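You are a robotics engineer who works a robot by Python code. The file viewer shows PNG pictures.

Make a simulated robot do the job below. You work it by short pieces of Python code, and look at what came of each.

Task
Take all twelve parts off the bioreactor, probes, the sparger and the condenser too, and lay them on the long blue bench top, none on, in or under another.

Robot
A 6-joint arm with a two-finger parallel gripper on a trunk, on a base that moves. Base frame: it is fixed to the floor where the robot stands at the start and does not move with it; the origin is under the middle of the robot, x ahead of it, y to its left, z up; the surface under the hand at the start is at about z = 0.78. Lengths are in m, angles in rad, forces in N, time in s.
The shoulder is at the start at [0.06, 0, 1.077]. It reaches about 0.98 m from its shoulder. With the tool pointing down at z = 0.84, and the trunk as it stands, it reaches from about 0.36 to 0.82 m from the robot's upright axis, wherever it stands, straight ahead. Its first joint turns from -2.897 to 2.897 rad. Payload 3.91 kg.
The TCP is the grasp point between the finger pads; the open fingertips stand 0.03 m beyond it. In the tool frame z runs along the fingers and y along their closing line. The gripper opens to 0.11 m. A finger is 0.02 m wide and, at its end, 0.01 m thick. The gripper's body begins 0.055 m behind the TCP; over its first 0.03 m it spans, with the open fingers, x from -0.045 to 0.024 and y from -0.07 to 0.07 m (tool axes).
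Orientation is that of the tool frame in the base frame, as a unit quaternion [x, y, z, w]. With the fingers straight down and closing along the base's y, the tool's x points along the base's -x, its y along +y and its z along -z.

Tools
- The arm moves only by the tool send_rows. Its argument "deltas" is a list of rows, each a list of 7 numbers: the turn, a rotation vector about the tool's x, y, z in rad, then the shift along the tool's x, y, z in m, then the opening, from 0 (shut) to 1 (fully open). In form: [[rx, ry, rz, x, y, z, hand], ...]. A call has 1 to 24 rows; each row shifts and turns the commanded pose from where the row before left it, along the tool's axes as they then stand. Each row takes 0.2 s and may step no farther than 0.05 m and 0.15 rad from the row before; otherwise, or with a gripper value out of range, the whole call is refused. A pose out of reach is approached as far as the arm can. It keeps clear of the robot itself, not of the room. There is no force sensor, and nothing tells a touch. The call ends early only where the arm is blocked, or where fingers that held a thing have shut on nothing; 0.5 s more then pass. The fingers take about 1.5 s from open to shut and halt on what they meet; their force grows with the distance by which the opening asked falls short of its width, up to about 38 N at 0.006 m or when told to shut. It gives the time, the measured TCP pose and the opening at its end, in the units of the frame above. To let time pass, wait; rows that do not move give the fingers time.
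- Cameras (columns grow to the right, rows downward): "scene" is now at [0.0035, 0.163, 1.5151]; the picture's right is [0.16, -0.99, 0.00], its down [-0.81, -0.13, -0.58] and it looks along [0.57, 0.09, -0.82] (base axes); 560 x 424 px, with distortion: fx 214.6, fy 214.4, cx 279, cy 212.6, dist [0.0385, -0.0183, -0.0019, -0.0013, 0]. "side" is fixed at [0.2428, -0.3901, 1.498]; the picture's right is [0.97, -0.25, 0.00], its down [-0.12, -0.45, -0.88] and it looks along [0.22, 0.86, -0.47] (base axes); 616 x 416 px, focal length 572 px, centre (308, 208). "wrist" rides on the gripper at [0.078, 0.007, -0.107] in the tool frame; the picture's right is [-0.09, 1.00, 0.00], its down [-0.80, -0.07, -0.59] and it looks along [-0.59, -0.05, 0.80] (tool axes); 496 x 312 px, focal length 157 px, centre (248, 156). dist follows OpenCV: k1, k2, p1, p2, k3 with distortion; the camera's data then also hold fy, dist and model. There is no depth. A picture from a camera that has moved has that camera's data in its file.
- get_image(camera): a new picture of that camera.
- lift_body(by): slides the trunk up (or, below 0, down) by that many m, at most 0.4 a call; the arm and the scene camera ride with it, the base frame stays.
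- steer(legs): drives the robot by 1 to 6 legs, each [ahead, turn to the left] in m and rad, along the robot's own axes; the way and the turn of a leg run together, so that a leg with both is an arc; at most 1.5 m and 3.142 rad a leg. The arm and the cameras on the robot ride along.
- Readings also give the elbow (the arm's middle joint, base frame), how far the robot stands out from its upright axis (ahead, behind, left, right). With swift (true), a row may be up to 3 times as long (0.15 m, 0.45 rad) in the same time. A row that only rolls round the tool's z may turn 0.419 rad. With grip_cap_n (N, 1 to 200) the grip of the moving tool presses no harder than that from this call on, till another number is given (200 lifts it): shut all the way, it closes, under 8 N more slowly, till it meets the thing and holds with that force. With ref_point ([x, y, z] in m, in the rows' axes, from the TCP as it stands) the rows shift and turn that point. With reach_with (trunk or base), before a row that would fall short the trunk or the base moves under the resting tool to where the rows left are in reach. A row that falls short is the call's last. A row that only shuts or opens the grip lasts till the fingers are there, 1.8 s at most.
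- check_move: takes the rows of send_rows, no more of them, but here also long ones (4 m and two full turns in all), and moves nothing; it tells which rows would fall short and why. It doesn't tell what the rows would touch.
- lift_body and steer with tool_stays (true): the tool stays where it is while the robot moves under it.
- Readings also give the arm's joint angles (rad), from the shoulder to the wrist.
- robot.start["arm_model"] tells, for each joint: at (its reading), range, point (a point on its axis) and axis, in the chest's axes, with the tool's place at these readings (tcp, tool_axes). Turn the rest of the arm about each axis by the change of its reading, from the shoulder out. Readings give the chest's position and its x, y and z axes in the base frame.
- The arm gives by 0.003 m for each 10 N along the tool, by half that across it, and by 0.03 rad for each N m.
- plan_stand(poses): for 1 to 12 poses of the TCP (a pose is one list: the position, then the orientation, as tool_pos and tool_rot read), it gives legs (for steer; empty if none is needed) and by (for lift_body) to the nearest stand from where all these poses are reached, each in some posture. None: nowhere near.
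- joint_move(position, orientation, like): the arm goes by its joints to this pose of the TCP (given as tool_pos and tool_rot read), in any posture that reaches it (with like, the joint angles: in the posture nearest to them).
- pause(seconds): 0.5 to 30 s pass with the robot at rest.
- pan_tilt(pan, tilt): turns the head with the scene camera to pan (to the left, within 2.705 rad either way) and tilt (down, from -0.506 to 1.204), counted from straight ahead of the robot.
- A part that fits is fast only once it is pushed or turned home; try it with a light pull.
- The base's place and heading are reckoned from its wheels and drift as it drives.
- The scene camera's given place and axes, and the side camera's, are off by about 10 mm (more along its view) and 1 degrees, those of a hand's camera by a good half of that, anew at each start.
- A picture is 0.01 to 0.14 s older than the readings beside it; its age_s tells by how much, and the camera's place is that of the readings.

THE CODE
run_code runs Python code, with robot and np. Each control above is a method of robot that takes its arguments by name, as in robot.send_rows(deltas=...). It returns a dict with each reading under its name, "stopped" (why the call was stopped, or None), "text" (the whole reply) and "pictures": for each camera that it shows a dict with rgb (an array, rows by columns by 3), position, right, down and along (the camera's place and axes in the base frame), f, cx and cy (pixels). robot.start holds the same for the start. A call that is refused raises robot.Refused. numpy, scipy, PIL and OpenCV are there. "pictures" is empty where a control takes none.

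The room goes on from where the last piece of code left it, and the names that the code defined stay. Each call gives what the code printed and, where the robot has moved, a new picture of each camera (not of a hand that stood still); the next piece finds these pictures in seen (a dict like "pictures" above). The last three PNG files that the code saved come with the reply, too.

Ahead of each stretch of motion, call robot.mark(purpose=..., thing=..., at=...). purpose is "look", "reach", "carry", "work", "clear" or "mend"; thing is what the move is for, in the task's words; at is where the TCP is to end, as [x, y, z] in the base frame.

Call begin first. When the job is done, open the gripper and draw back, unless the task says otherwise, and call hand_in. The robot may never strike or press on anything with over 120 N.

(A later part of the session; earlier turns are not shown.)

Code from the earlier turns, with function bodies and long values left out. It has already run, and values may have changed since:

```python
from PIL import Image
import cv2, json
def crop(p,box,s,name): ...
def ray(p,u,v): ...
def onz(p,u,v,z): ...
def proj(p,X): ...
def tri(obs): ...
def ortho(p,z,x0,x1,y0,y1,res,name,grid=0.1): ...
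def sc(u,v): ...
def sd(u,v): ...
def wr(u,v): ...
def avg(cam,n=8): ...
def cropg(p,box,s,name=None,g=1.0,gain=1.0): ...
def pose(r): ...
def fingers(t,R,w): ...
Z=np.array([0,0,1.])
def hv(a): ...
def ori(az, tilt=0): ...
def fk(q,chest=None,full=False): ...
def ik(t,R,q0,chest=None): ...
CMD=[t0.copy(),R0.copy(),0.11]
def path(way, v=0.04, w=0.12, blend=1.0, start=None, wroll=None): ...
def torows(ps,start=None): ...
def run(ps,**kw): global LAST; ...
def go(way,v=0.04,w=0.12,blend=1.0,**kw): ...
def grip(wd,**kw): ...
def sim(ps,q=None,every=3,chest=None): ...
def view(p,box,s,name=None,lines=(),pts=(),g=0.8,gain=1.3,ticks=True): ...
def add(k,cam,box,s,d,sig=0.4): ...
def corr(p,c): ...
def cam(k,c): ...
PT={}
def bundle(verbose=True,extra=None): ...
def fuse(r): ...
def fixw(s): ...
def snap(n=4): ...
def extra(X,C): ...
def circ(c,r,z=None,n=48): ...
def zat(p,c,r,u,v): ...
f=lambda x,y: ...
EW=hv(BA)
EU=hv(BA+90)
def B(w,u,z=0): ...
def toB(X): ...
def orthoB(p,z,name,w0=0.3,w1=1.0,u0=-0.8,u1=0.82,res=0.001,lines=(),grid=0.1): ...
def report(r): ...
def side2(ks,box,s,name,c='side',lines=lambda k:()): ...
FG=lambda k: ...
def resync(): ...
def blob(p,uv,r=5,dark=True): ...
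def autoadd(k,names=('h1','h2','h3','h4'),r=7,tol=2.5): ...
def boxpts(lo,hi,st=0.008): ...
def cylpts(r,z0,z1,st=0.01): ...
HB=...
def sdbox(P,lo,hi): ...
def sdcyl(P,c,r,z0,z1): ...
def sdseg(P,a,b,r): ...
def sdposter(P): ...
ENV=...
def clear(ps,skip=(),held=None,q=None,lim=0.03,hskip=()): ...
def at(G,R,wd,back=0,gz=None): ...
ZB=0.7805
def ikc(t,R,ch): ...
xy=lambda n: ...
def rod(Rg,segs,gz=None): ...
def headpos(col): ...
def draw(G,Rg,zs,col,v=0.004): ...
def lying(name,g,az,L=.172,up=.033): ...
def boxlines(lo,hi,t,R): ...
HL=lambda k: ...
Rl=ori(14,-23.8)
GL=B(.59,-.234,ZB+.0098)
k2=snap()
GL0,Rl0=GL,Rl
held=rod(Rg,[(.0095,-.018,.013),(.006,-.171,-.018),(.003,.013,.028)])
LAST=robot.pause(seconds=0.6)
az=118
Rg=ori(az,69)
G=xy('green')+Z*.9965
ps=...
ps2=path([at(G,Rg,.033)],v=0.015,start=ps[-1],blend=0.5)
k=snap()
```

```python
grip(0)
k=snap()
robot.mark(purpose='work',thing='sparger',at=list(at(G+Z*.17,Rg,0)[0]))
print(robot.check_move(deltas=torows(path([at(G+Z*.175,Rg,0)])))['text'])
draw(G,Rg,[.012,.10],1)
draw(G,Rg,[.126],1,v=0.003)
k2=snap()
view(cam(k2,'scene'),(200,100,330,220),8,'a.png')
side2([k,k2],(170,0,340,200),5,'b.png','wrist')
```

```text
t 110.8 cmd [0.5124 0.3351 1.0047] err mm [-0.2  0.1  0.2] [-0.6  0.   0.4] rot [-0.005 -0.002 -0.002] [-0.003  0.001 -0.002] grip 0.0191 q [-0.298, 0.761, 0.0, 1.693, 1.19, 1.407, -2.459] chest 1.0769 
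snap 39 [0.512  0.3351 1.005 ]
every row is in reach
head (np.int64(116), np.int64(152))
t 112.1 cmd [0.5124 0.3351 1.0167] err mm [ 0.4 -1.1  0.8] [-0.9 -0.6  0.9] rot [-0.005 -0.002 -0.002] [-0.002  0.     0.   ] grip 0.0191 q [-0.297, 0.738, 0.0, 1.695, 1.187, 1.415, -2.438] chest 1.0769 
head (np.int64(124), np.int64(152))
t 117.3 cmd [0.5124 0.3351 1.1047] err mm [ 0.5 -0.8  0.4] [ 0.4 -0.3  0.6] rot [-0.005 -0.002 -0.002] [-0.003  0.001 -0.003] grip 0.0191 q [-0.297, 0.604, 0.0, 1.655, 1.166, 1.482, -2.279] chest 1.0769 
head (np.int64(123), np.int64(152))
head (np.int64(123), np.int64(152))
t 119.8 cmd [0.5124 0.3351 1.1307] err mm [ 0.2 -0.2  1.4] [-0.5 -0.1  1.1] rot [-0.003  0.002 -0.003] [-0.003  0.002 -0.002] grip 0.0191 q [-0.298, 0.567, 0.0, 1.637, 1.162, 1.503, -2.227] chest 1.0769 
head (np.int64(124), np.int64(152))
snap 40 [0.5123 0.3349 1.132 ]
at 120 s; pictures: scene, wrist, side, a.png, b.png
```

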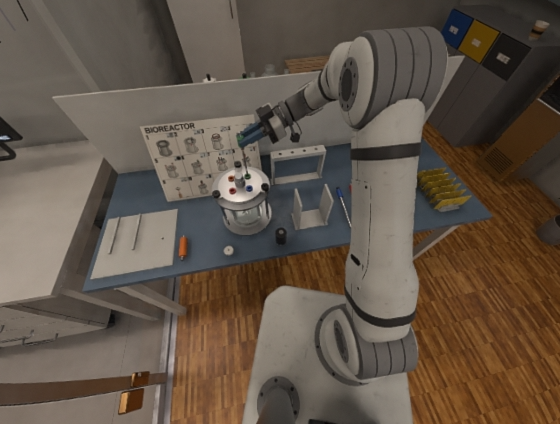

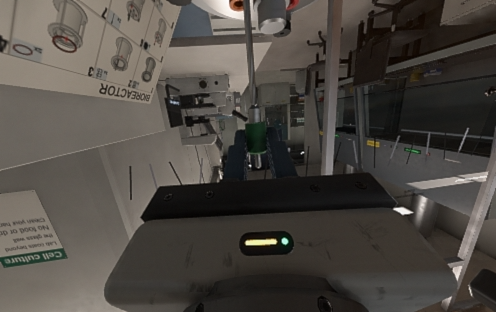

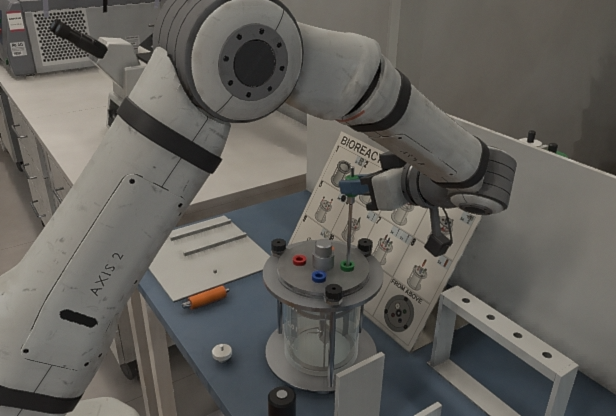

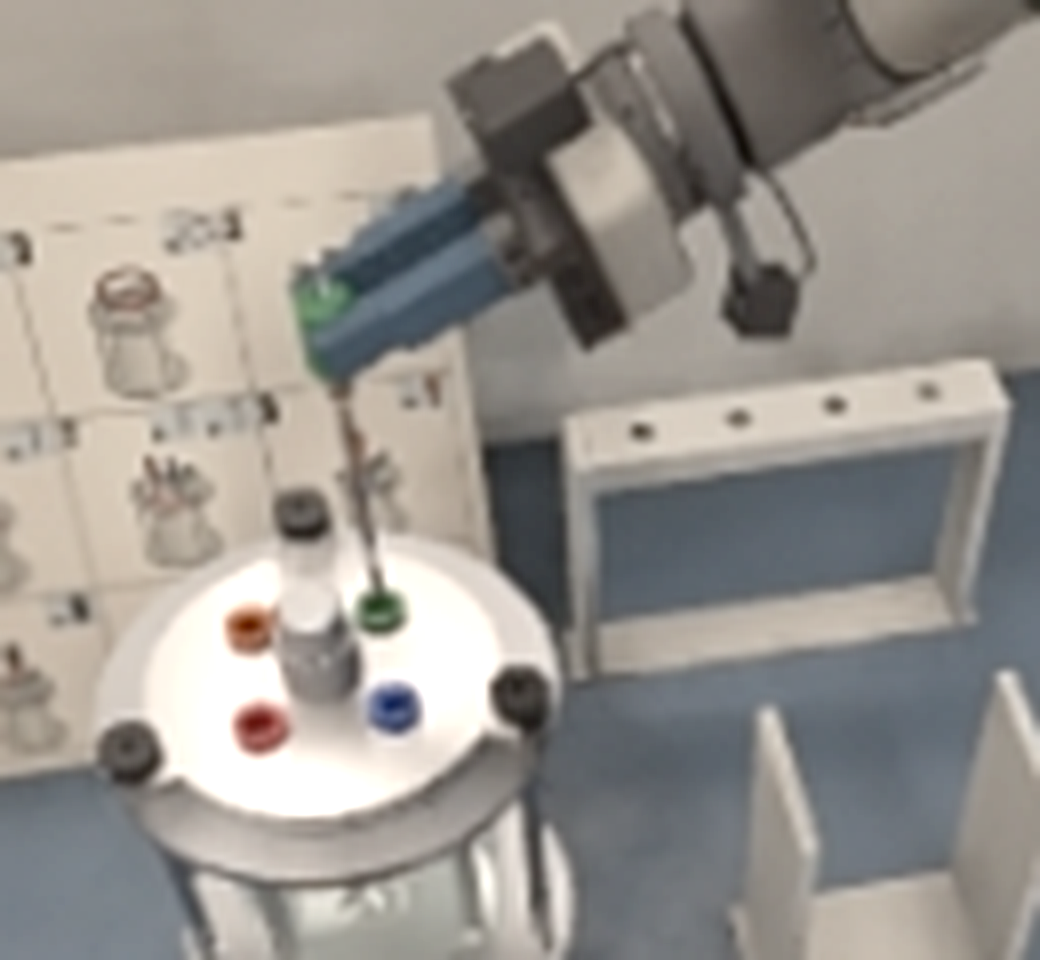

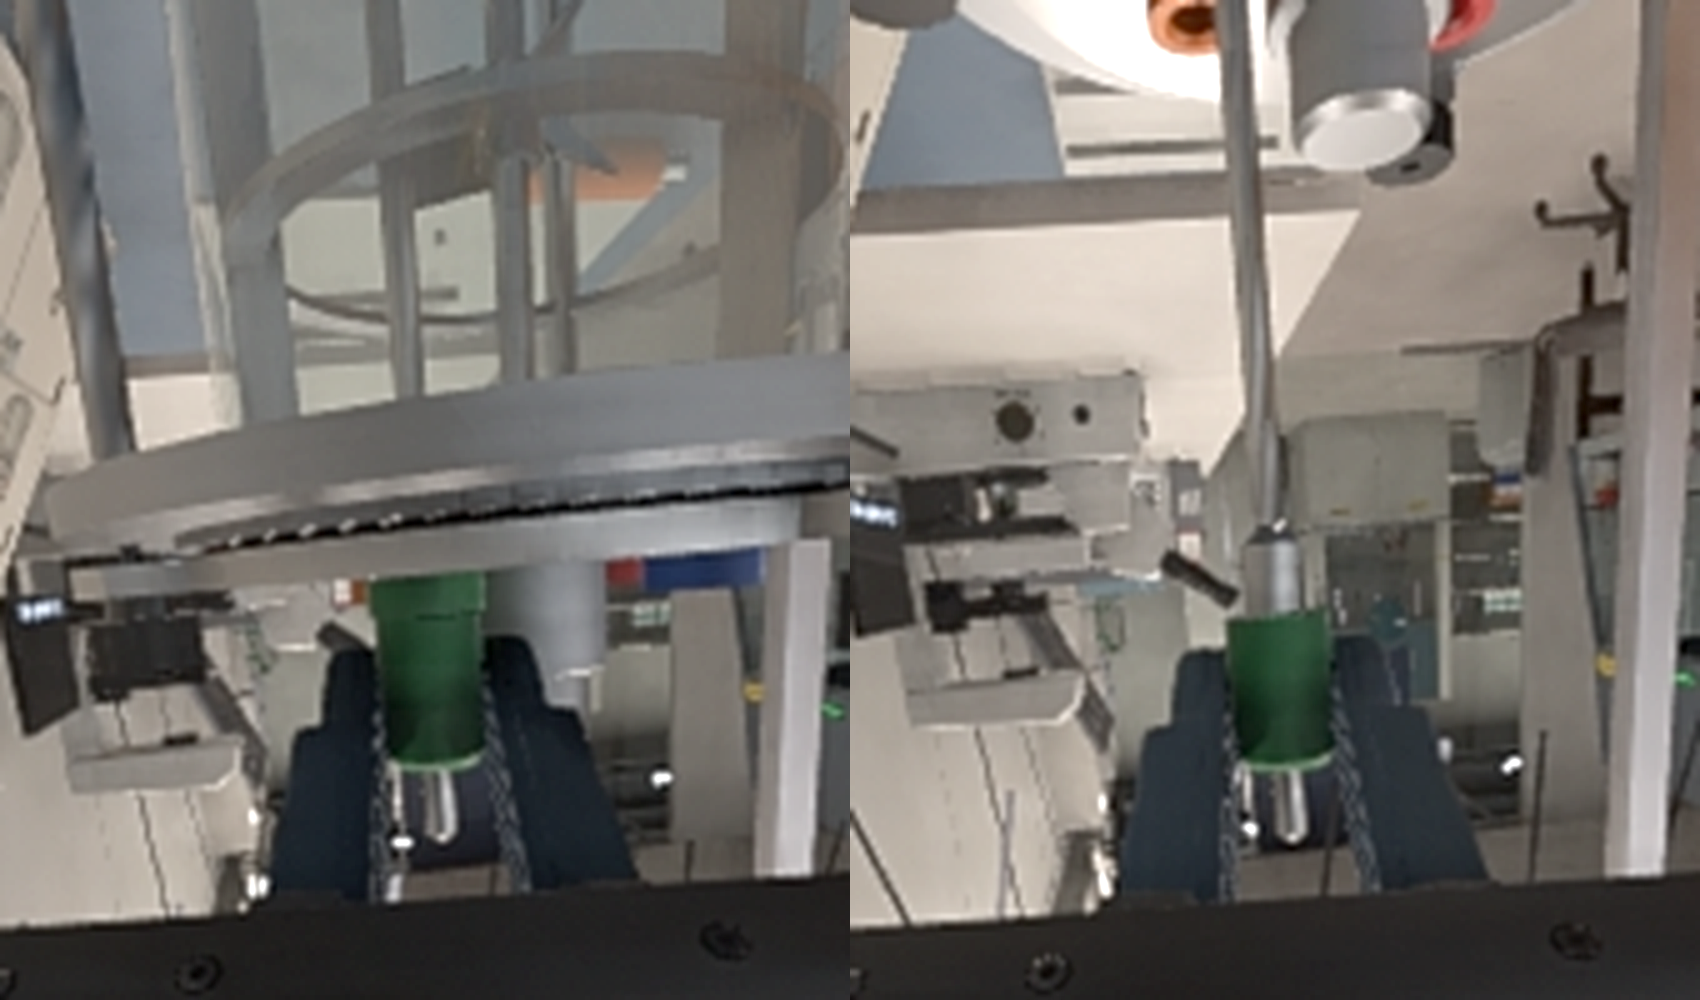

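```python
draw(G,Rg,[.17],1)
k=snap()
view(cam(k,'side'),(290,130,420,300),6,'a.png')
print(zat(cam(k,'side'),PT['green'],0.005,347,257))
ims=[]
for kk in (38,39,k2,k):
    orthoB(cam(kk,'scene'),ZB+.008,'c.png',.35,.75,-.33,-.05,res=.0007,grid=.05,lines=[[GL0,GL0-hv(14)*.172]]); ims.append(np.array(Image.open('c.png')))
Image.fromarray(np.hstack(ims)).save('c.png')
```

```text
head (np.int64(124), np.int64(152))
t 122.8 cmd [0.5124 0.3351 1.1747] err mm [ 0.  -0.9  0.6] [ 0.2 -1.6  1.5] rot [ 0.     0.001 -0.002] [-0.002  0.002 -0.003] grip 0.0191 q [-0.295, 0.515, 0.0, 1.592, 1.157, 1.543, -2.14] chest 1.0769 
head (np.int64(124), np.int64(152))
snap 41 [0.5125 0.3338 1.1758]
0.9958
at 123 s; pictures: scene, wrist, side, a.png, c.png
```

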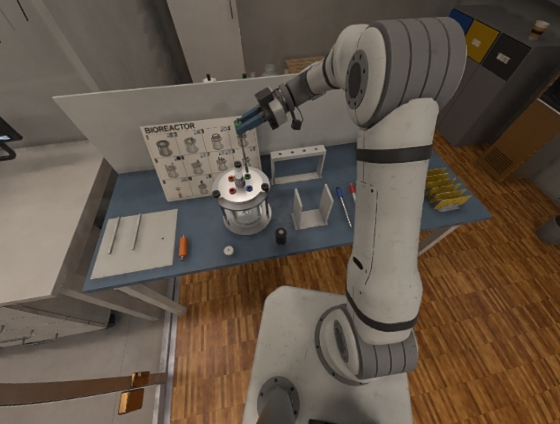

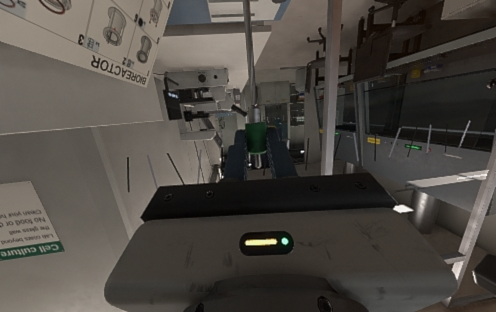

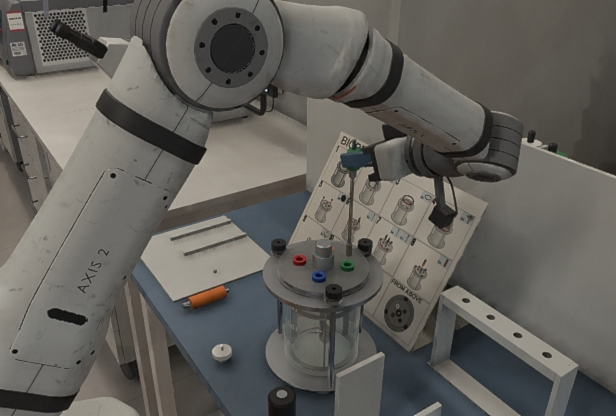

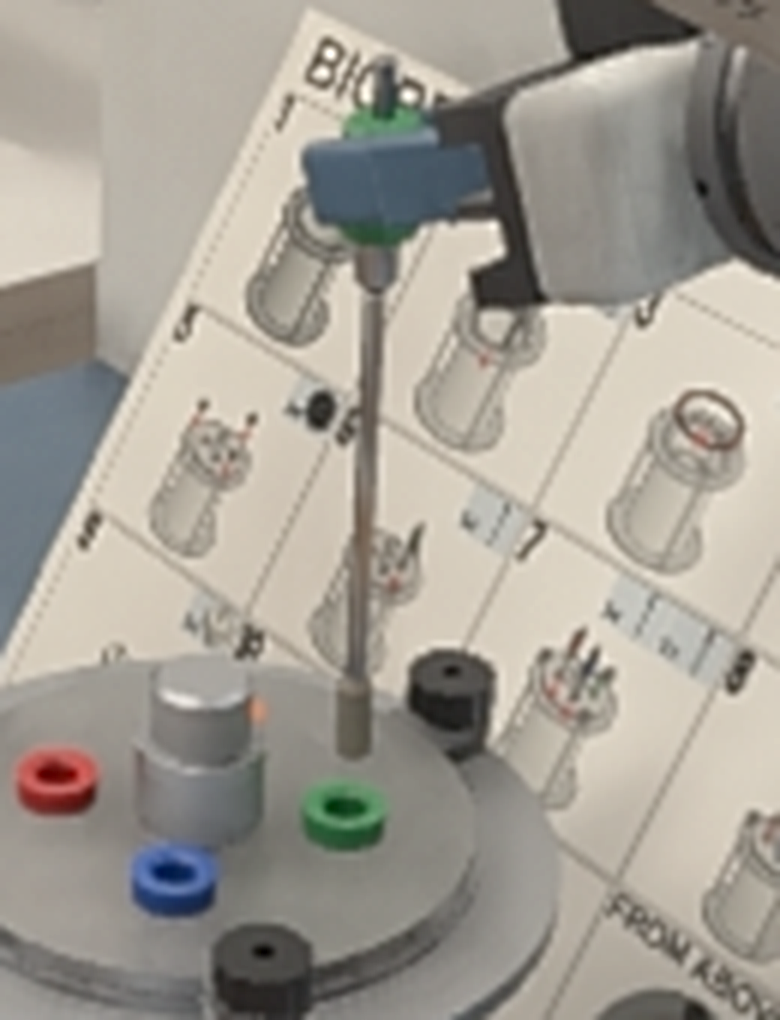

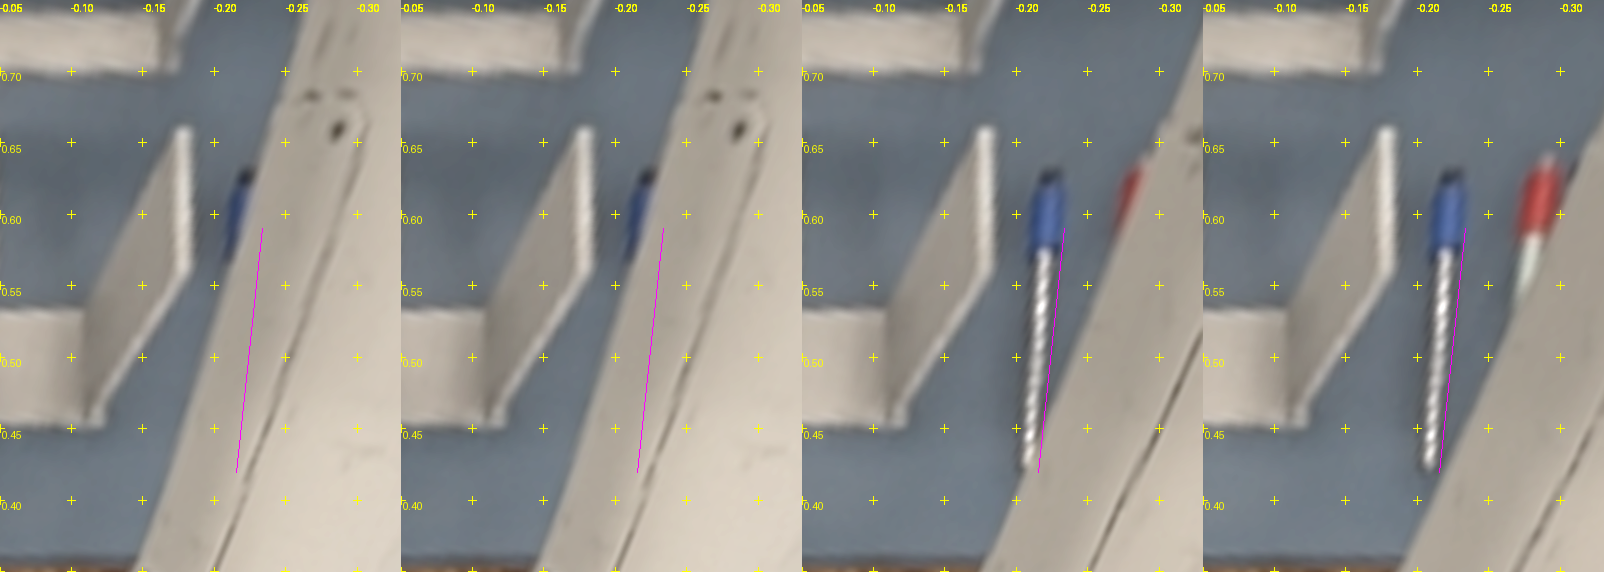

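```python
del ENV['green']; lying('blue',B(.592,-.222,ZB+.01),15.4)
Rl=ori(16,-19.6); GL=B(.573,-.175,ZB+.0098)
ps=path([at(B(.593,.145,1.18),ori(111,57),0),at(B(.575,0,1.15),ori(62,14),0),at(B(.57,-.15,1.06),ori(24,-13),0),at(GL+Z*.17-EW*.008,Rl,0),at(GL+Z*.02,Rl,0)],v=0.04,w=0.135)
print(len(ps)); sim(ps); ps2=path([at(GL,Rl,0)],v=0.006,blend=0.7,start=ps[-1]); clear(ps+ps2,held=held); print(robot.check_move(deltas=torows(ps[:24]))['text'])
```

```text
25
0 [0.513 0.333 1.177] [-0.3   0.5   0.    1.6   1.14  1.52 -2.12] dq 0.03 
3 [0.517 0.304 1.19 ] [-0.29  0.35  0.    1.66  0.95  1.3  -1.87] dq 0.10 
6 [0.525 0.259 1.183] [-0.29  0.25  0.    1.71  0.69  1.13 -1.5 ] dq 0.13 
9 [0.534 0.213 1.176] [-0.31  0.21  0.    1.72  0.36  1.05 -1.06] dq 0.15 
12 [0.552 0.156 1.148] [-0.27  0.27  0.    1.68  0.11  1.12 -0.68] dq 0.10 
15 [0.578 0.09  1.104] [-0.18  0.42  0.    1.58 -0.02  1.26 -0.39] dq 0.09 
18 [0.595 0.043 1.026] [-0.11  0.61  0.    1.51 -0.07  1.3  -0.21] dq 0.07 
21 [0.602 0.033 0.91 ] [-0.09  0.8   0.    1.52 -0.07  1.16 -0.15] dq 0.07 
24 [0.606 0.035 0.832] [-0.09  0.94  0.    1.49 -0.07  1.04 -0.14] dq 0.02 
clearances: fing-bench -0mm@29, held-bench -0mm@29, fing-blue 13mm@29, wrist-rack 16mm@29, held-hub 22mm@0, held-plate 25mm@0, held-blue 27mm@29, fore-rack 29mm@29
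every row is in reach
at 123 s; pictures: scene, wrist, side
```

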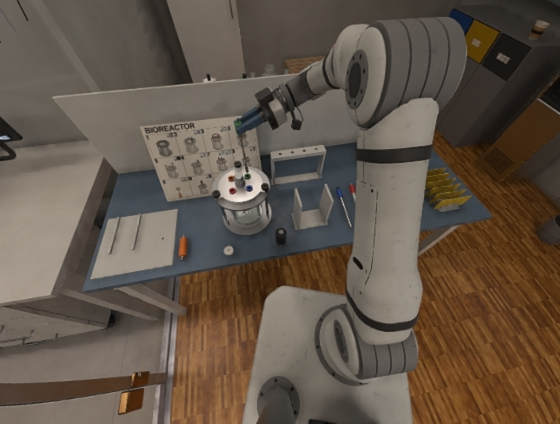

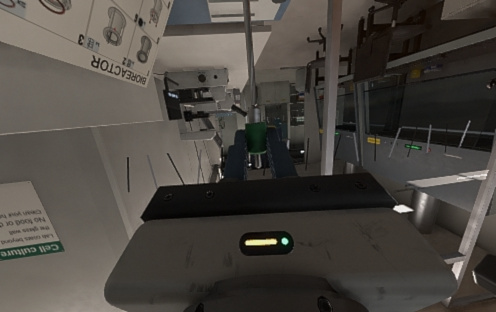

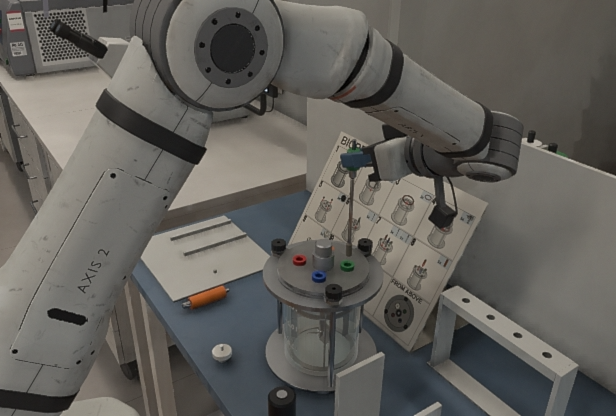

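```python
ps=path([at(B(.593,.145,1.18),ori(111,57),0),at(B(.575,0,1.15),ori(62,14),0),at(B(.57,-.15,1.06),ori(24,-13),0),at(GL+Z*.17-EW*.008,Rl,0),at(GL+Z*.02,Rl,0)],v=0.042,w=0.14)
print(len(ps))
robot.mark(purpose='carry',thing='sparger',at=list(at(GL,Rl,0)[0]))
run(ps+ps2)
k=snap()
robot.mark(purpose='clear',thing='sparger',at=list(at(GL+Z*.06,Rl,0)[0]))
grip(0.03)
k2=snap()
side2([k,k2],(170,0,340,200),5,'b.png','wrist')
```

```text
24
t 128.2 cmd [0.6057 0.0347 0.832 ] err mm [ 0.2 -1.7  0.5] [-0.5 -2.2  0. ] rot [-0.001 -0.001 -0.002] [-0.    -0.001 -0.002] grip 0.0191 q [-0.084, 0.939, 0.0, 1.499, -0.075, 1.04, -0.148] chest 1.0769 
t 129.4 cmd [0.6057 0.0347 0.812 ] err mm [-0.7 -1.8  1.2] [-0.8 -0.9  1.6] rot [-0.001  0.001 -0.002] [-0.001 -0.001 -0.002] grip 0.0191 q [-0.086, 0.972, 0.0, 1.492, -0.075, 1.014, -0.145] chest 1.0769 
snap 42 [0.6049 0.0334 0.8134]
t 130.4 cmd [0.6057 0.0347 0.812 ] err mm [-0.6 -1.7  1.1] [-0.9 -0.9  0.7] rot [-0.001  0.001 -0.002] [-0.001 -0.    -0.002] grip 0.0303 q [-0.086, 0.974, 0.0, 1.491, -0.075, 1.014, -0.145] chest 1.0769 
snap 43 [0.6049 0.0334 0.8129]
at 130 s; pictures: scene, wrist, side, b.png
```

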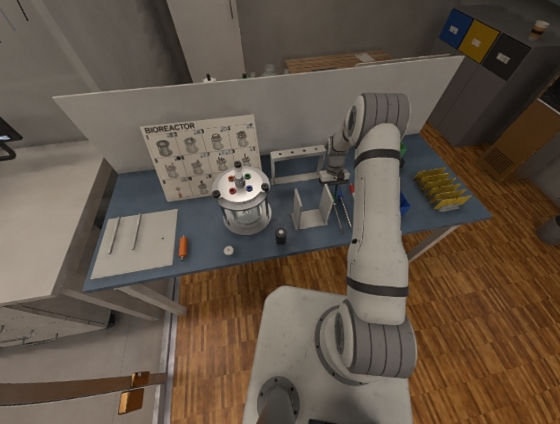

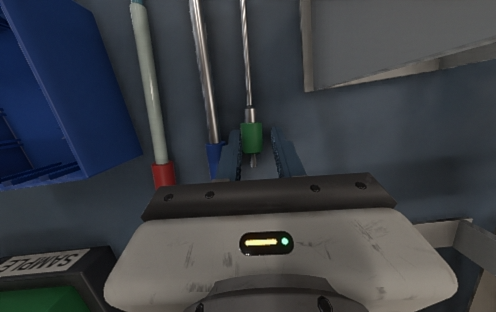

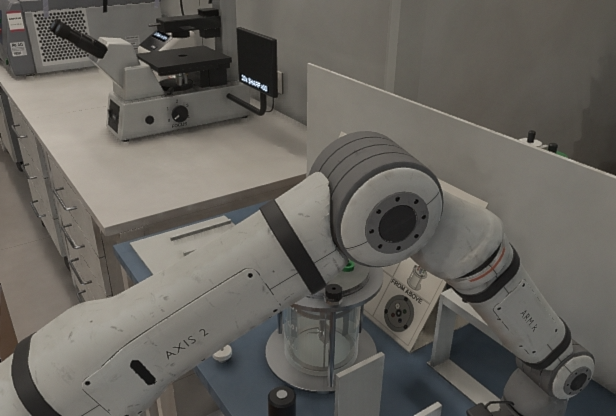

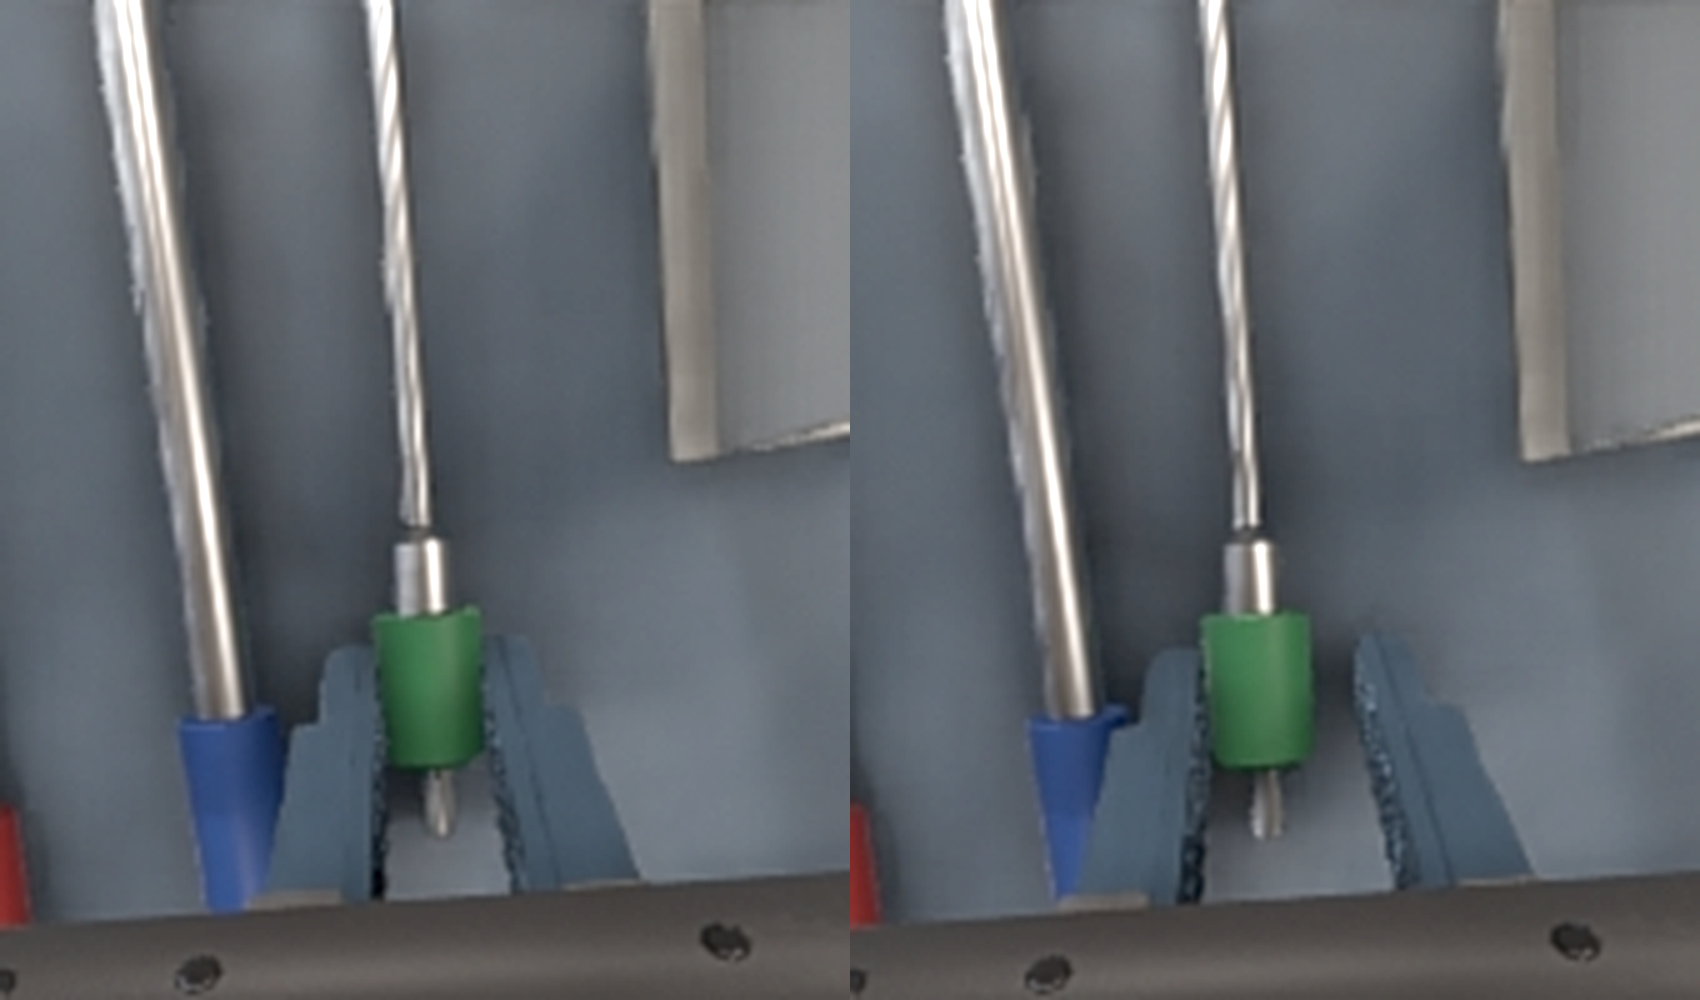

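```python
def poster(p,u0,u1,s0,s1,res):
    us=np.arange(u1,u0,-res);ss=np.arange(s1,s0,-res);Sg,Ug=np.meshgrid(ss,us,indexing='ij')
    X=(0.697+.5*Sg)[...,None]*EW+Ug[...,None]*EU+(.7865+.866*Sg)[...,None]*Z
    uv=(proj(p,X)-.5).astype(np.float32); a=cv2.remap(p['rgb'],uv[...,0],uv[...,1],cv2.INTER_LANCZOS4).astype(float)
    return np.clip(a*235/np.percentile(a,95),0,255).astype(np.uint8)
Image.fromarray(poster(cam(20,'wrist'),.09,.53,0,.3,.0003)).save('a.png')
Image.fromarray(np.hstack([poster(cam(kk,c),.39,.52,.08,.19,.0003) for kk,c in ((20,'wrist'),(24,'wrist'),(26,'wrist'),(26,'side'))])).save('b.png')
Image.fromarray(np.vstack([poster(cam(kk,c),.09,.42,.16,.28,.00025) for kk,c in ((24,'wrist'),(38,'wrist'),(40,'wrist'))])).save('c.png')
```

```text
at 130 s; pictures: a.png, b.png, c.png
```

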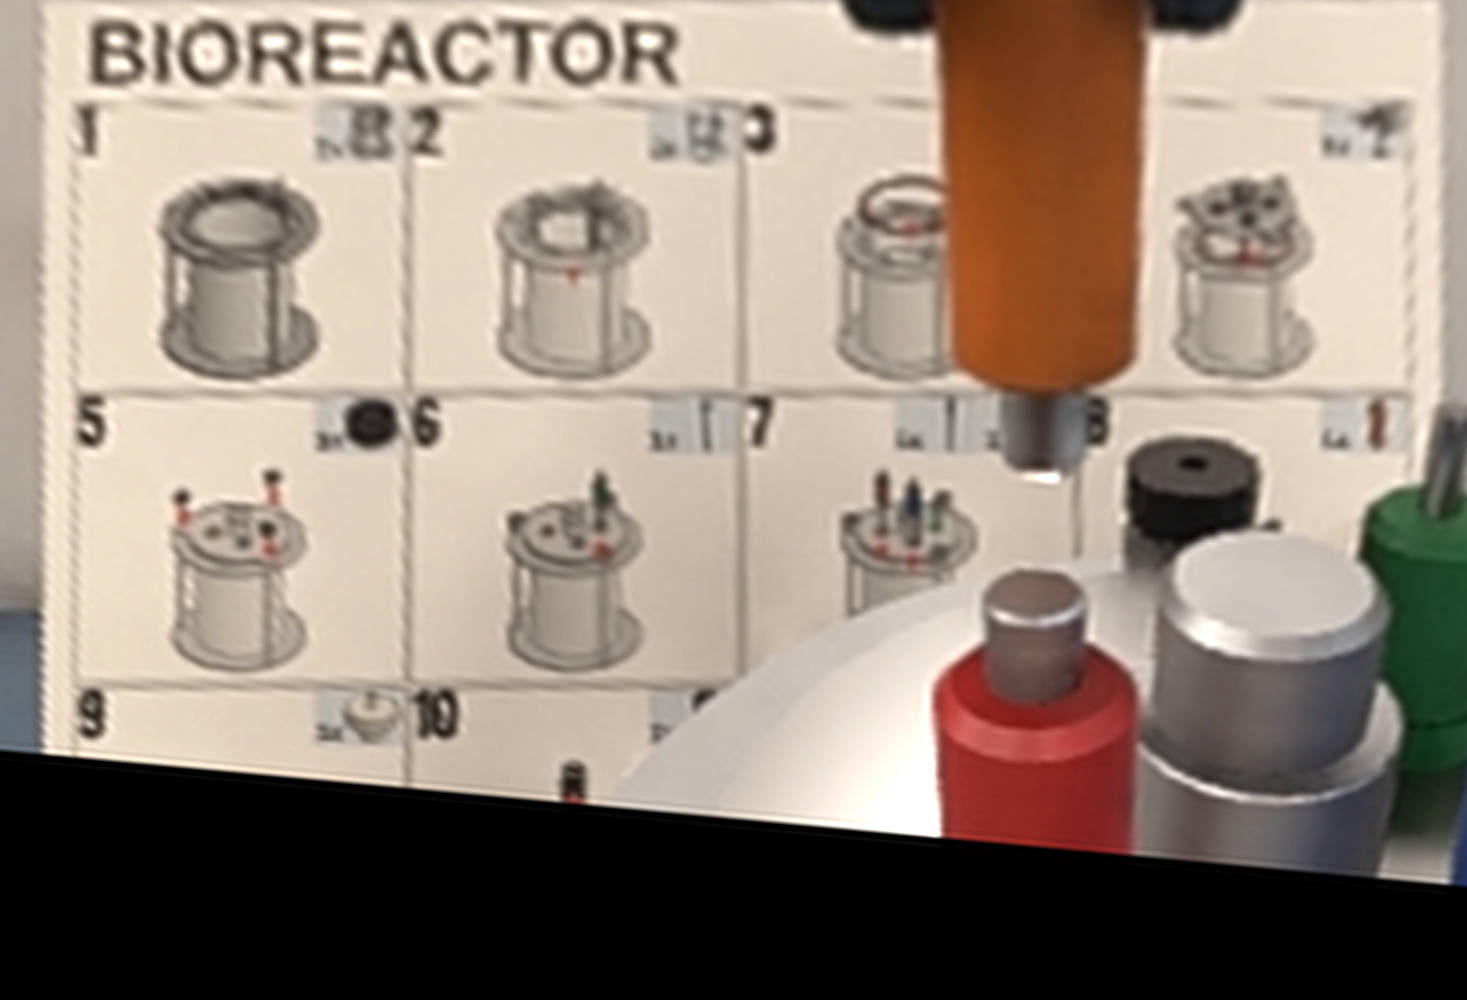

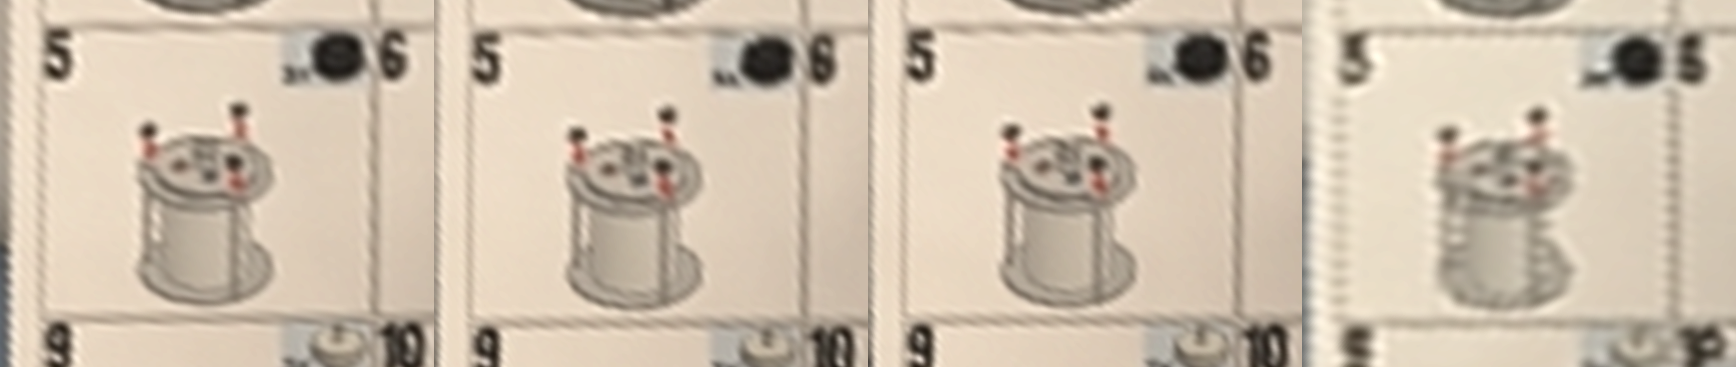

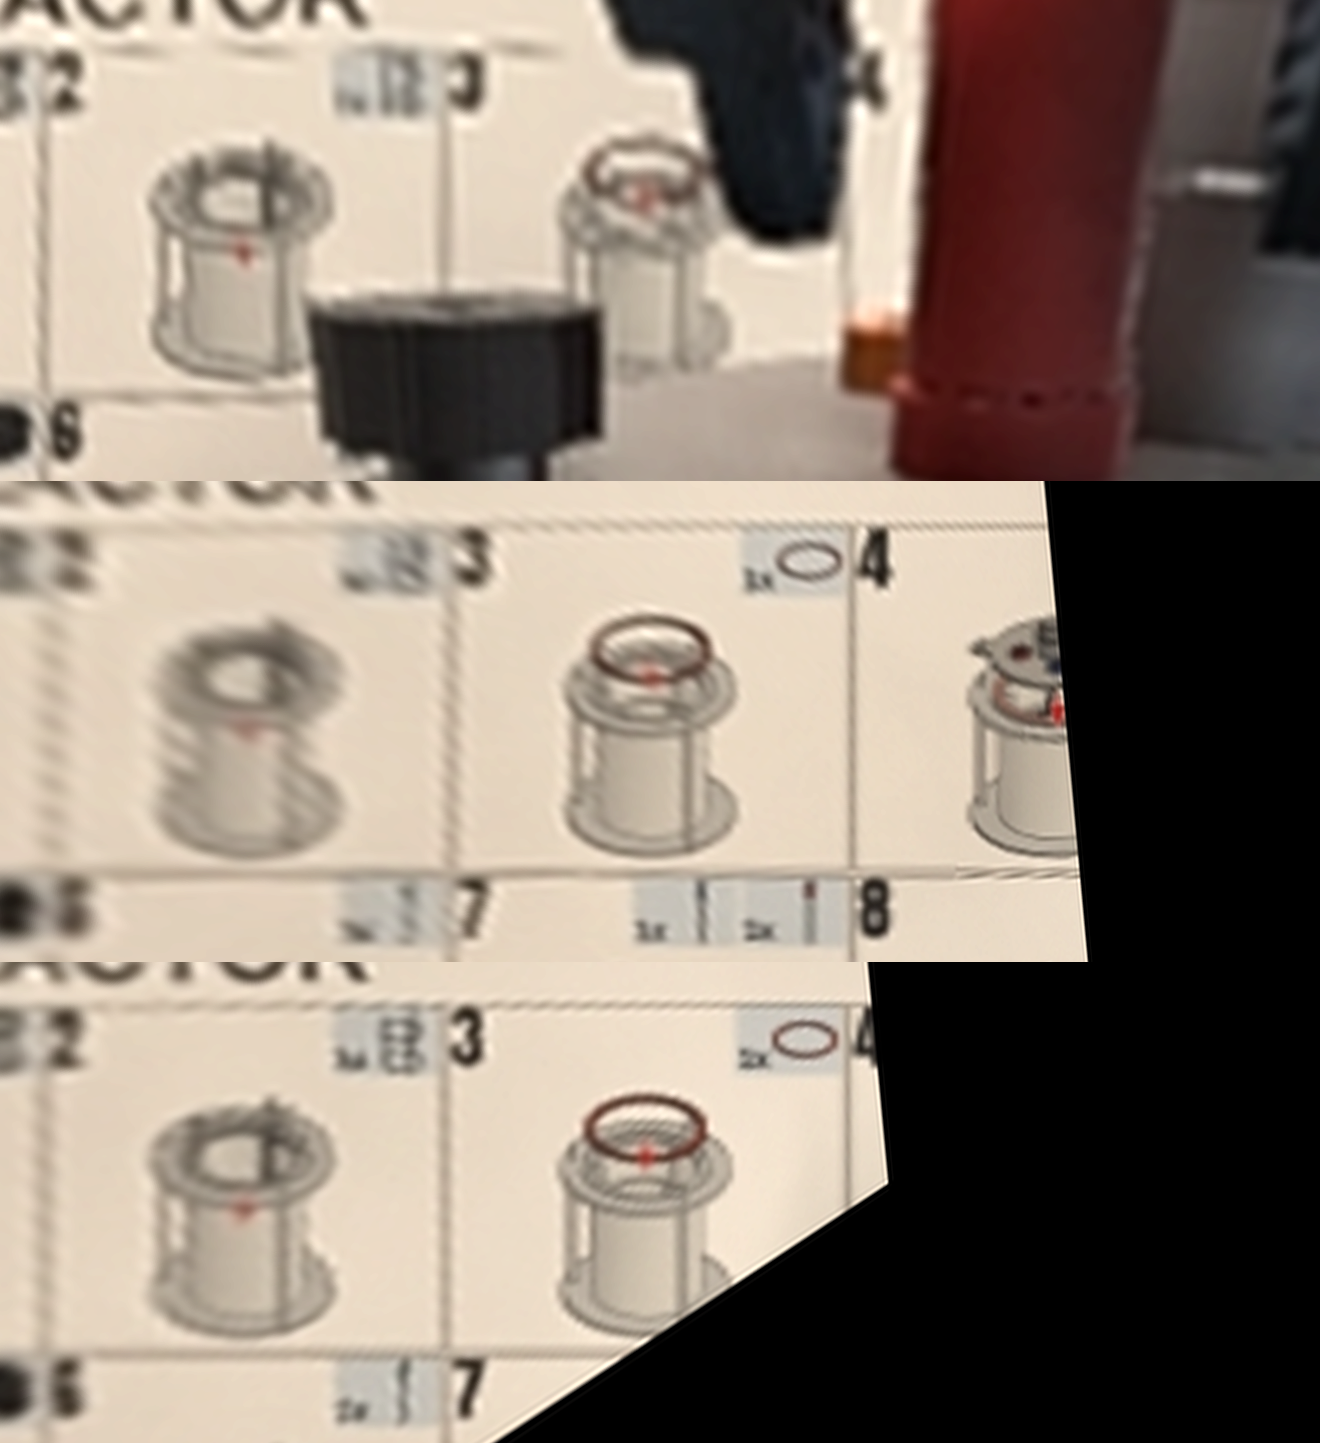

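```python
GL0,Rl0=GL,Rl; lying('green',GL-EU*.004,16)
NZ=1.006; Nn=xy('nR'); a0=-20
ps=path([at(GL0+Z*.04-EU*.002,Rl0,.03),at(GL0+Z*.15-EW*.01,Rl0,.034),at(B(.56,-.12,1.01),ori(8,-10),.04),(Nn-EU*.02+Z*1.06,ori(a0),.04),(Nn+Z*1.035,ori(a0),.04)])
ps2=path([(Nn+Z*NZ,ori(a0),.04)],v=0.015,start=ps[-1],blend=0.5)
print(len(ps)); clear(ps+ps2)
robot.mark(purpose='reach',thing='thumb nut',at=list(Nn+Z*NZ))
run(ps+ps2)
k=snap()
view(cam(k,'wrist'),(190,70,320,200),7,'a.png',FG(k)+[circ(PT['nR'],.0125)])
orthoB(cam(k,'wrist'),ZB+.008,'b.png',.3,.8,-.55,.1)
orthoB(cam(k,'scene'),ZB+.008,'c.png',.3,.8,-.55,.1)
```

```text
15
clearances: fing-green 2mm@0, fing-plate 4mm@17, fing-nR 8mm@17, fing-bench 9mm@0, fing-blue 10mm@0, fing-flange 14mm@17, fing-stand 16mm@17, wrist-rack 23mm@0, fing-cradleR 28mm@4
t 134.5 cmd [0.4584 0.2832 1.006 ] err mm [ 0.4 -1.9  1. ] [ 0.9 -2.4  1. ] rot [-0.002  0.    -0.001] [-0.001 -0.001 -0.002] grip 0.0383 q [-0.613, 0.393, 0.0, 1.913, 0.0, 0.834, 0.96] chest 1.0769 
snap 44 [0.459  0.2811 1.007 ]
at 134 s; pictures: scene, wrist, side, a.png, b.png, c.png
```

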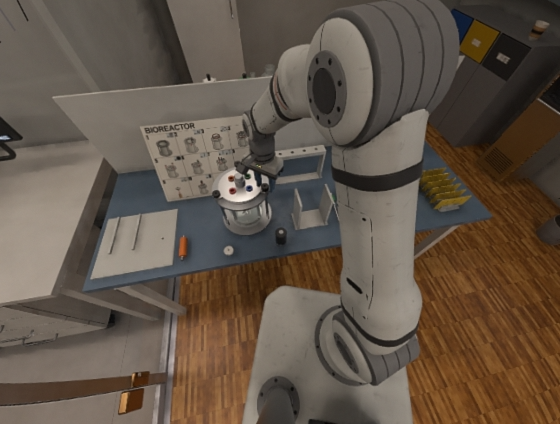

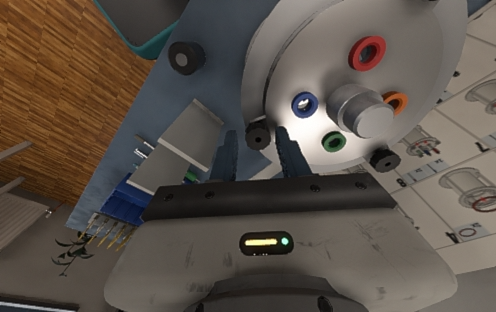

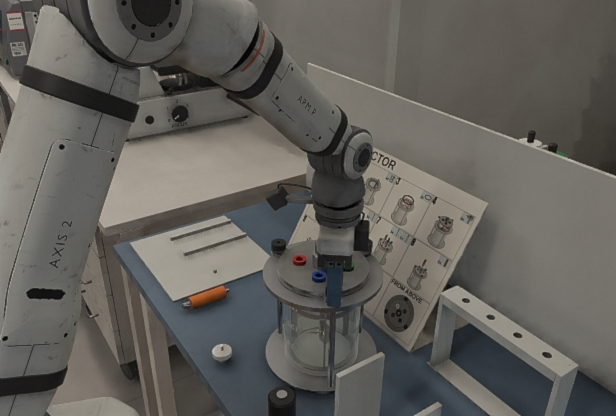

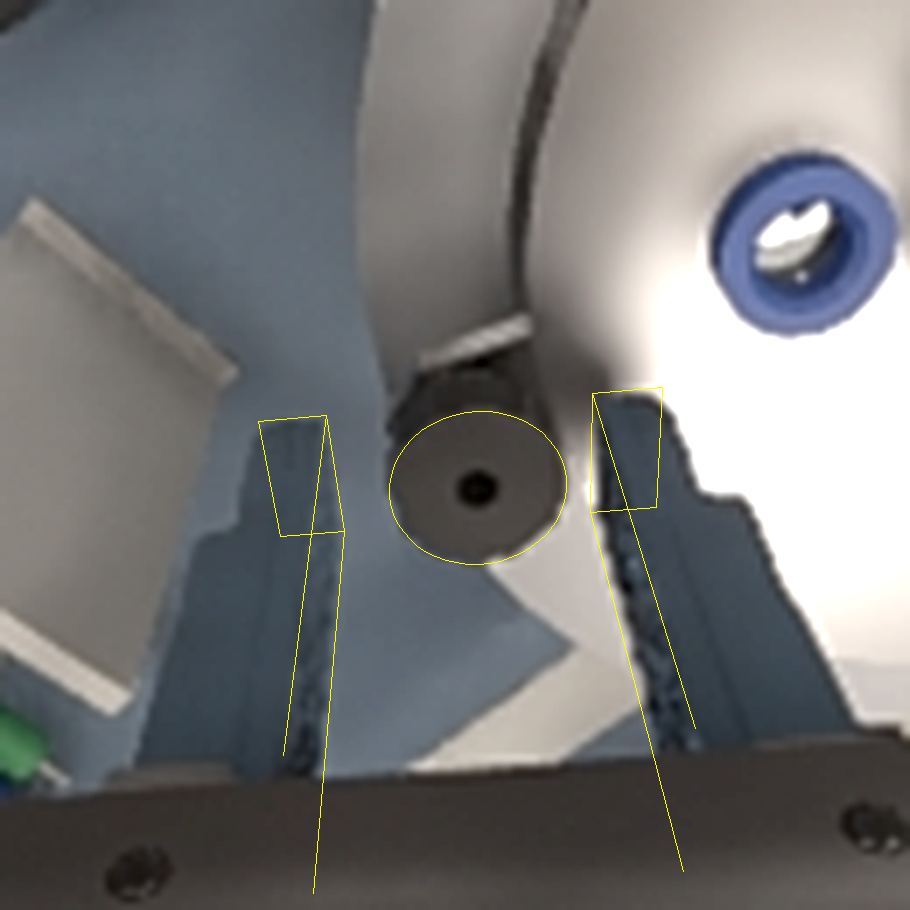

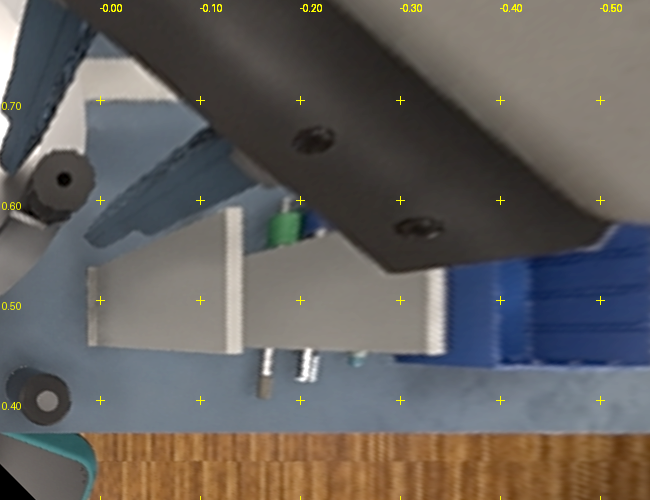

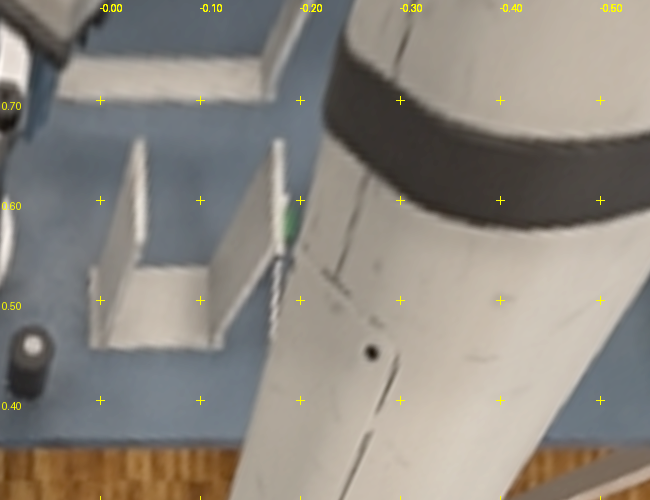

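```python
def trim(g=0.85):
    t,R=fuse(LAST); CMD[0]=CMD[0]+g*(t-CMD[0])
trim()
run([(Nn+Z*NZ,ori(a0),.034),(Nn+Z*NZ,ori(a0),0)],grip_cap_n=25)
k=snap()
robot.mark(purpose='work',thing='thumb nut',at=list(Nn+Z*(NZ+.02)))
go([(Nn+Z*(NZ+.004),ori(a0),0)],v=0.002,blend=0.5)
k2=snap()
side2([k,k2],(210,85,310,175),8,'a.png','wrist')
side2([k,k2],(300,250,370,320),10,'b.png')
```

```text
t 135.5 cmd [0.4584 0.2832 1.006 ] err mm [ 0.3 -0.5 -0.1] [0.4 0.2 0.7] rot [ 0.     0.    -0.001] [-0.001 -0.    -0.002] grip 0.0249 q [-0.618, 0.396, 0.0, 1.909, 0.0, 0.836, 0.965] chest 1.0769 
snap 45 [0.4587 0.2831 1.0063]
t 136.2 cmd [0.4584 0.2832 1.01  ] err mm [ 0.3 -0.5 -4.1] [ 0.7  0.1 -2.5] rot [ 0.     0.002 -0.001] [-0.001 -0.003 -0.001] grip 0.0249 q [-0.618, 0.394, 0.0, 1.909, -0.002, 0.836, 0.967] chest 1.0767 
snap 46 [0.4589 0.283  1.0067]
at 136 s; pictures: scene, wrist, side, a.png, b.png
```

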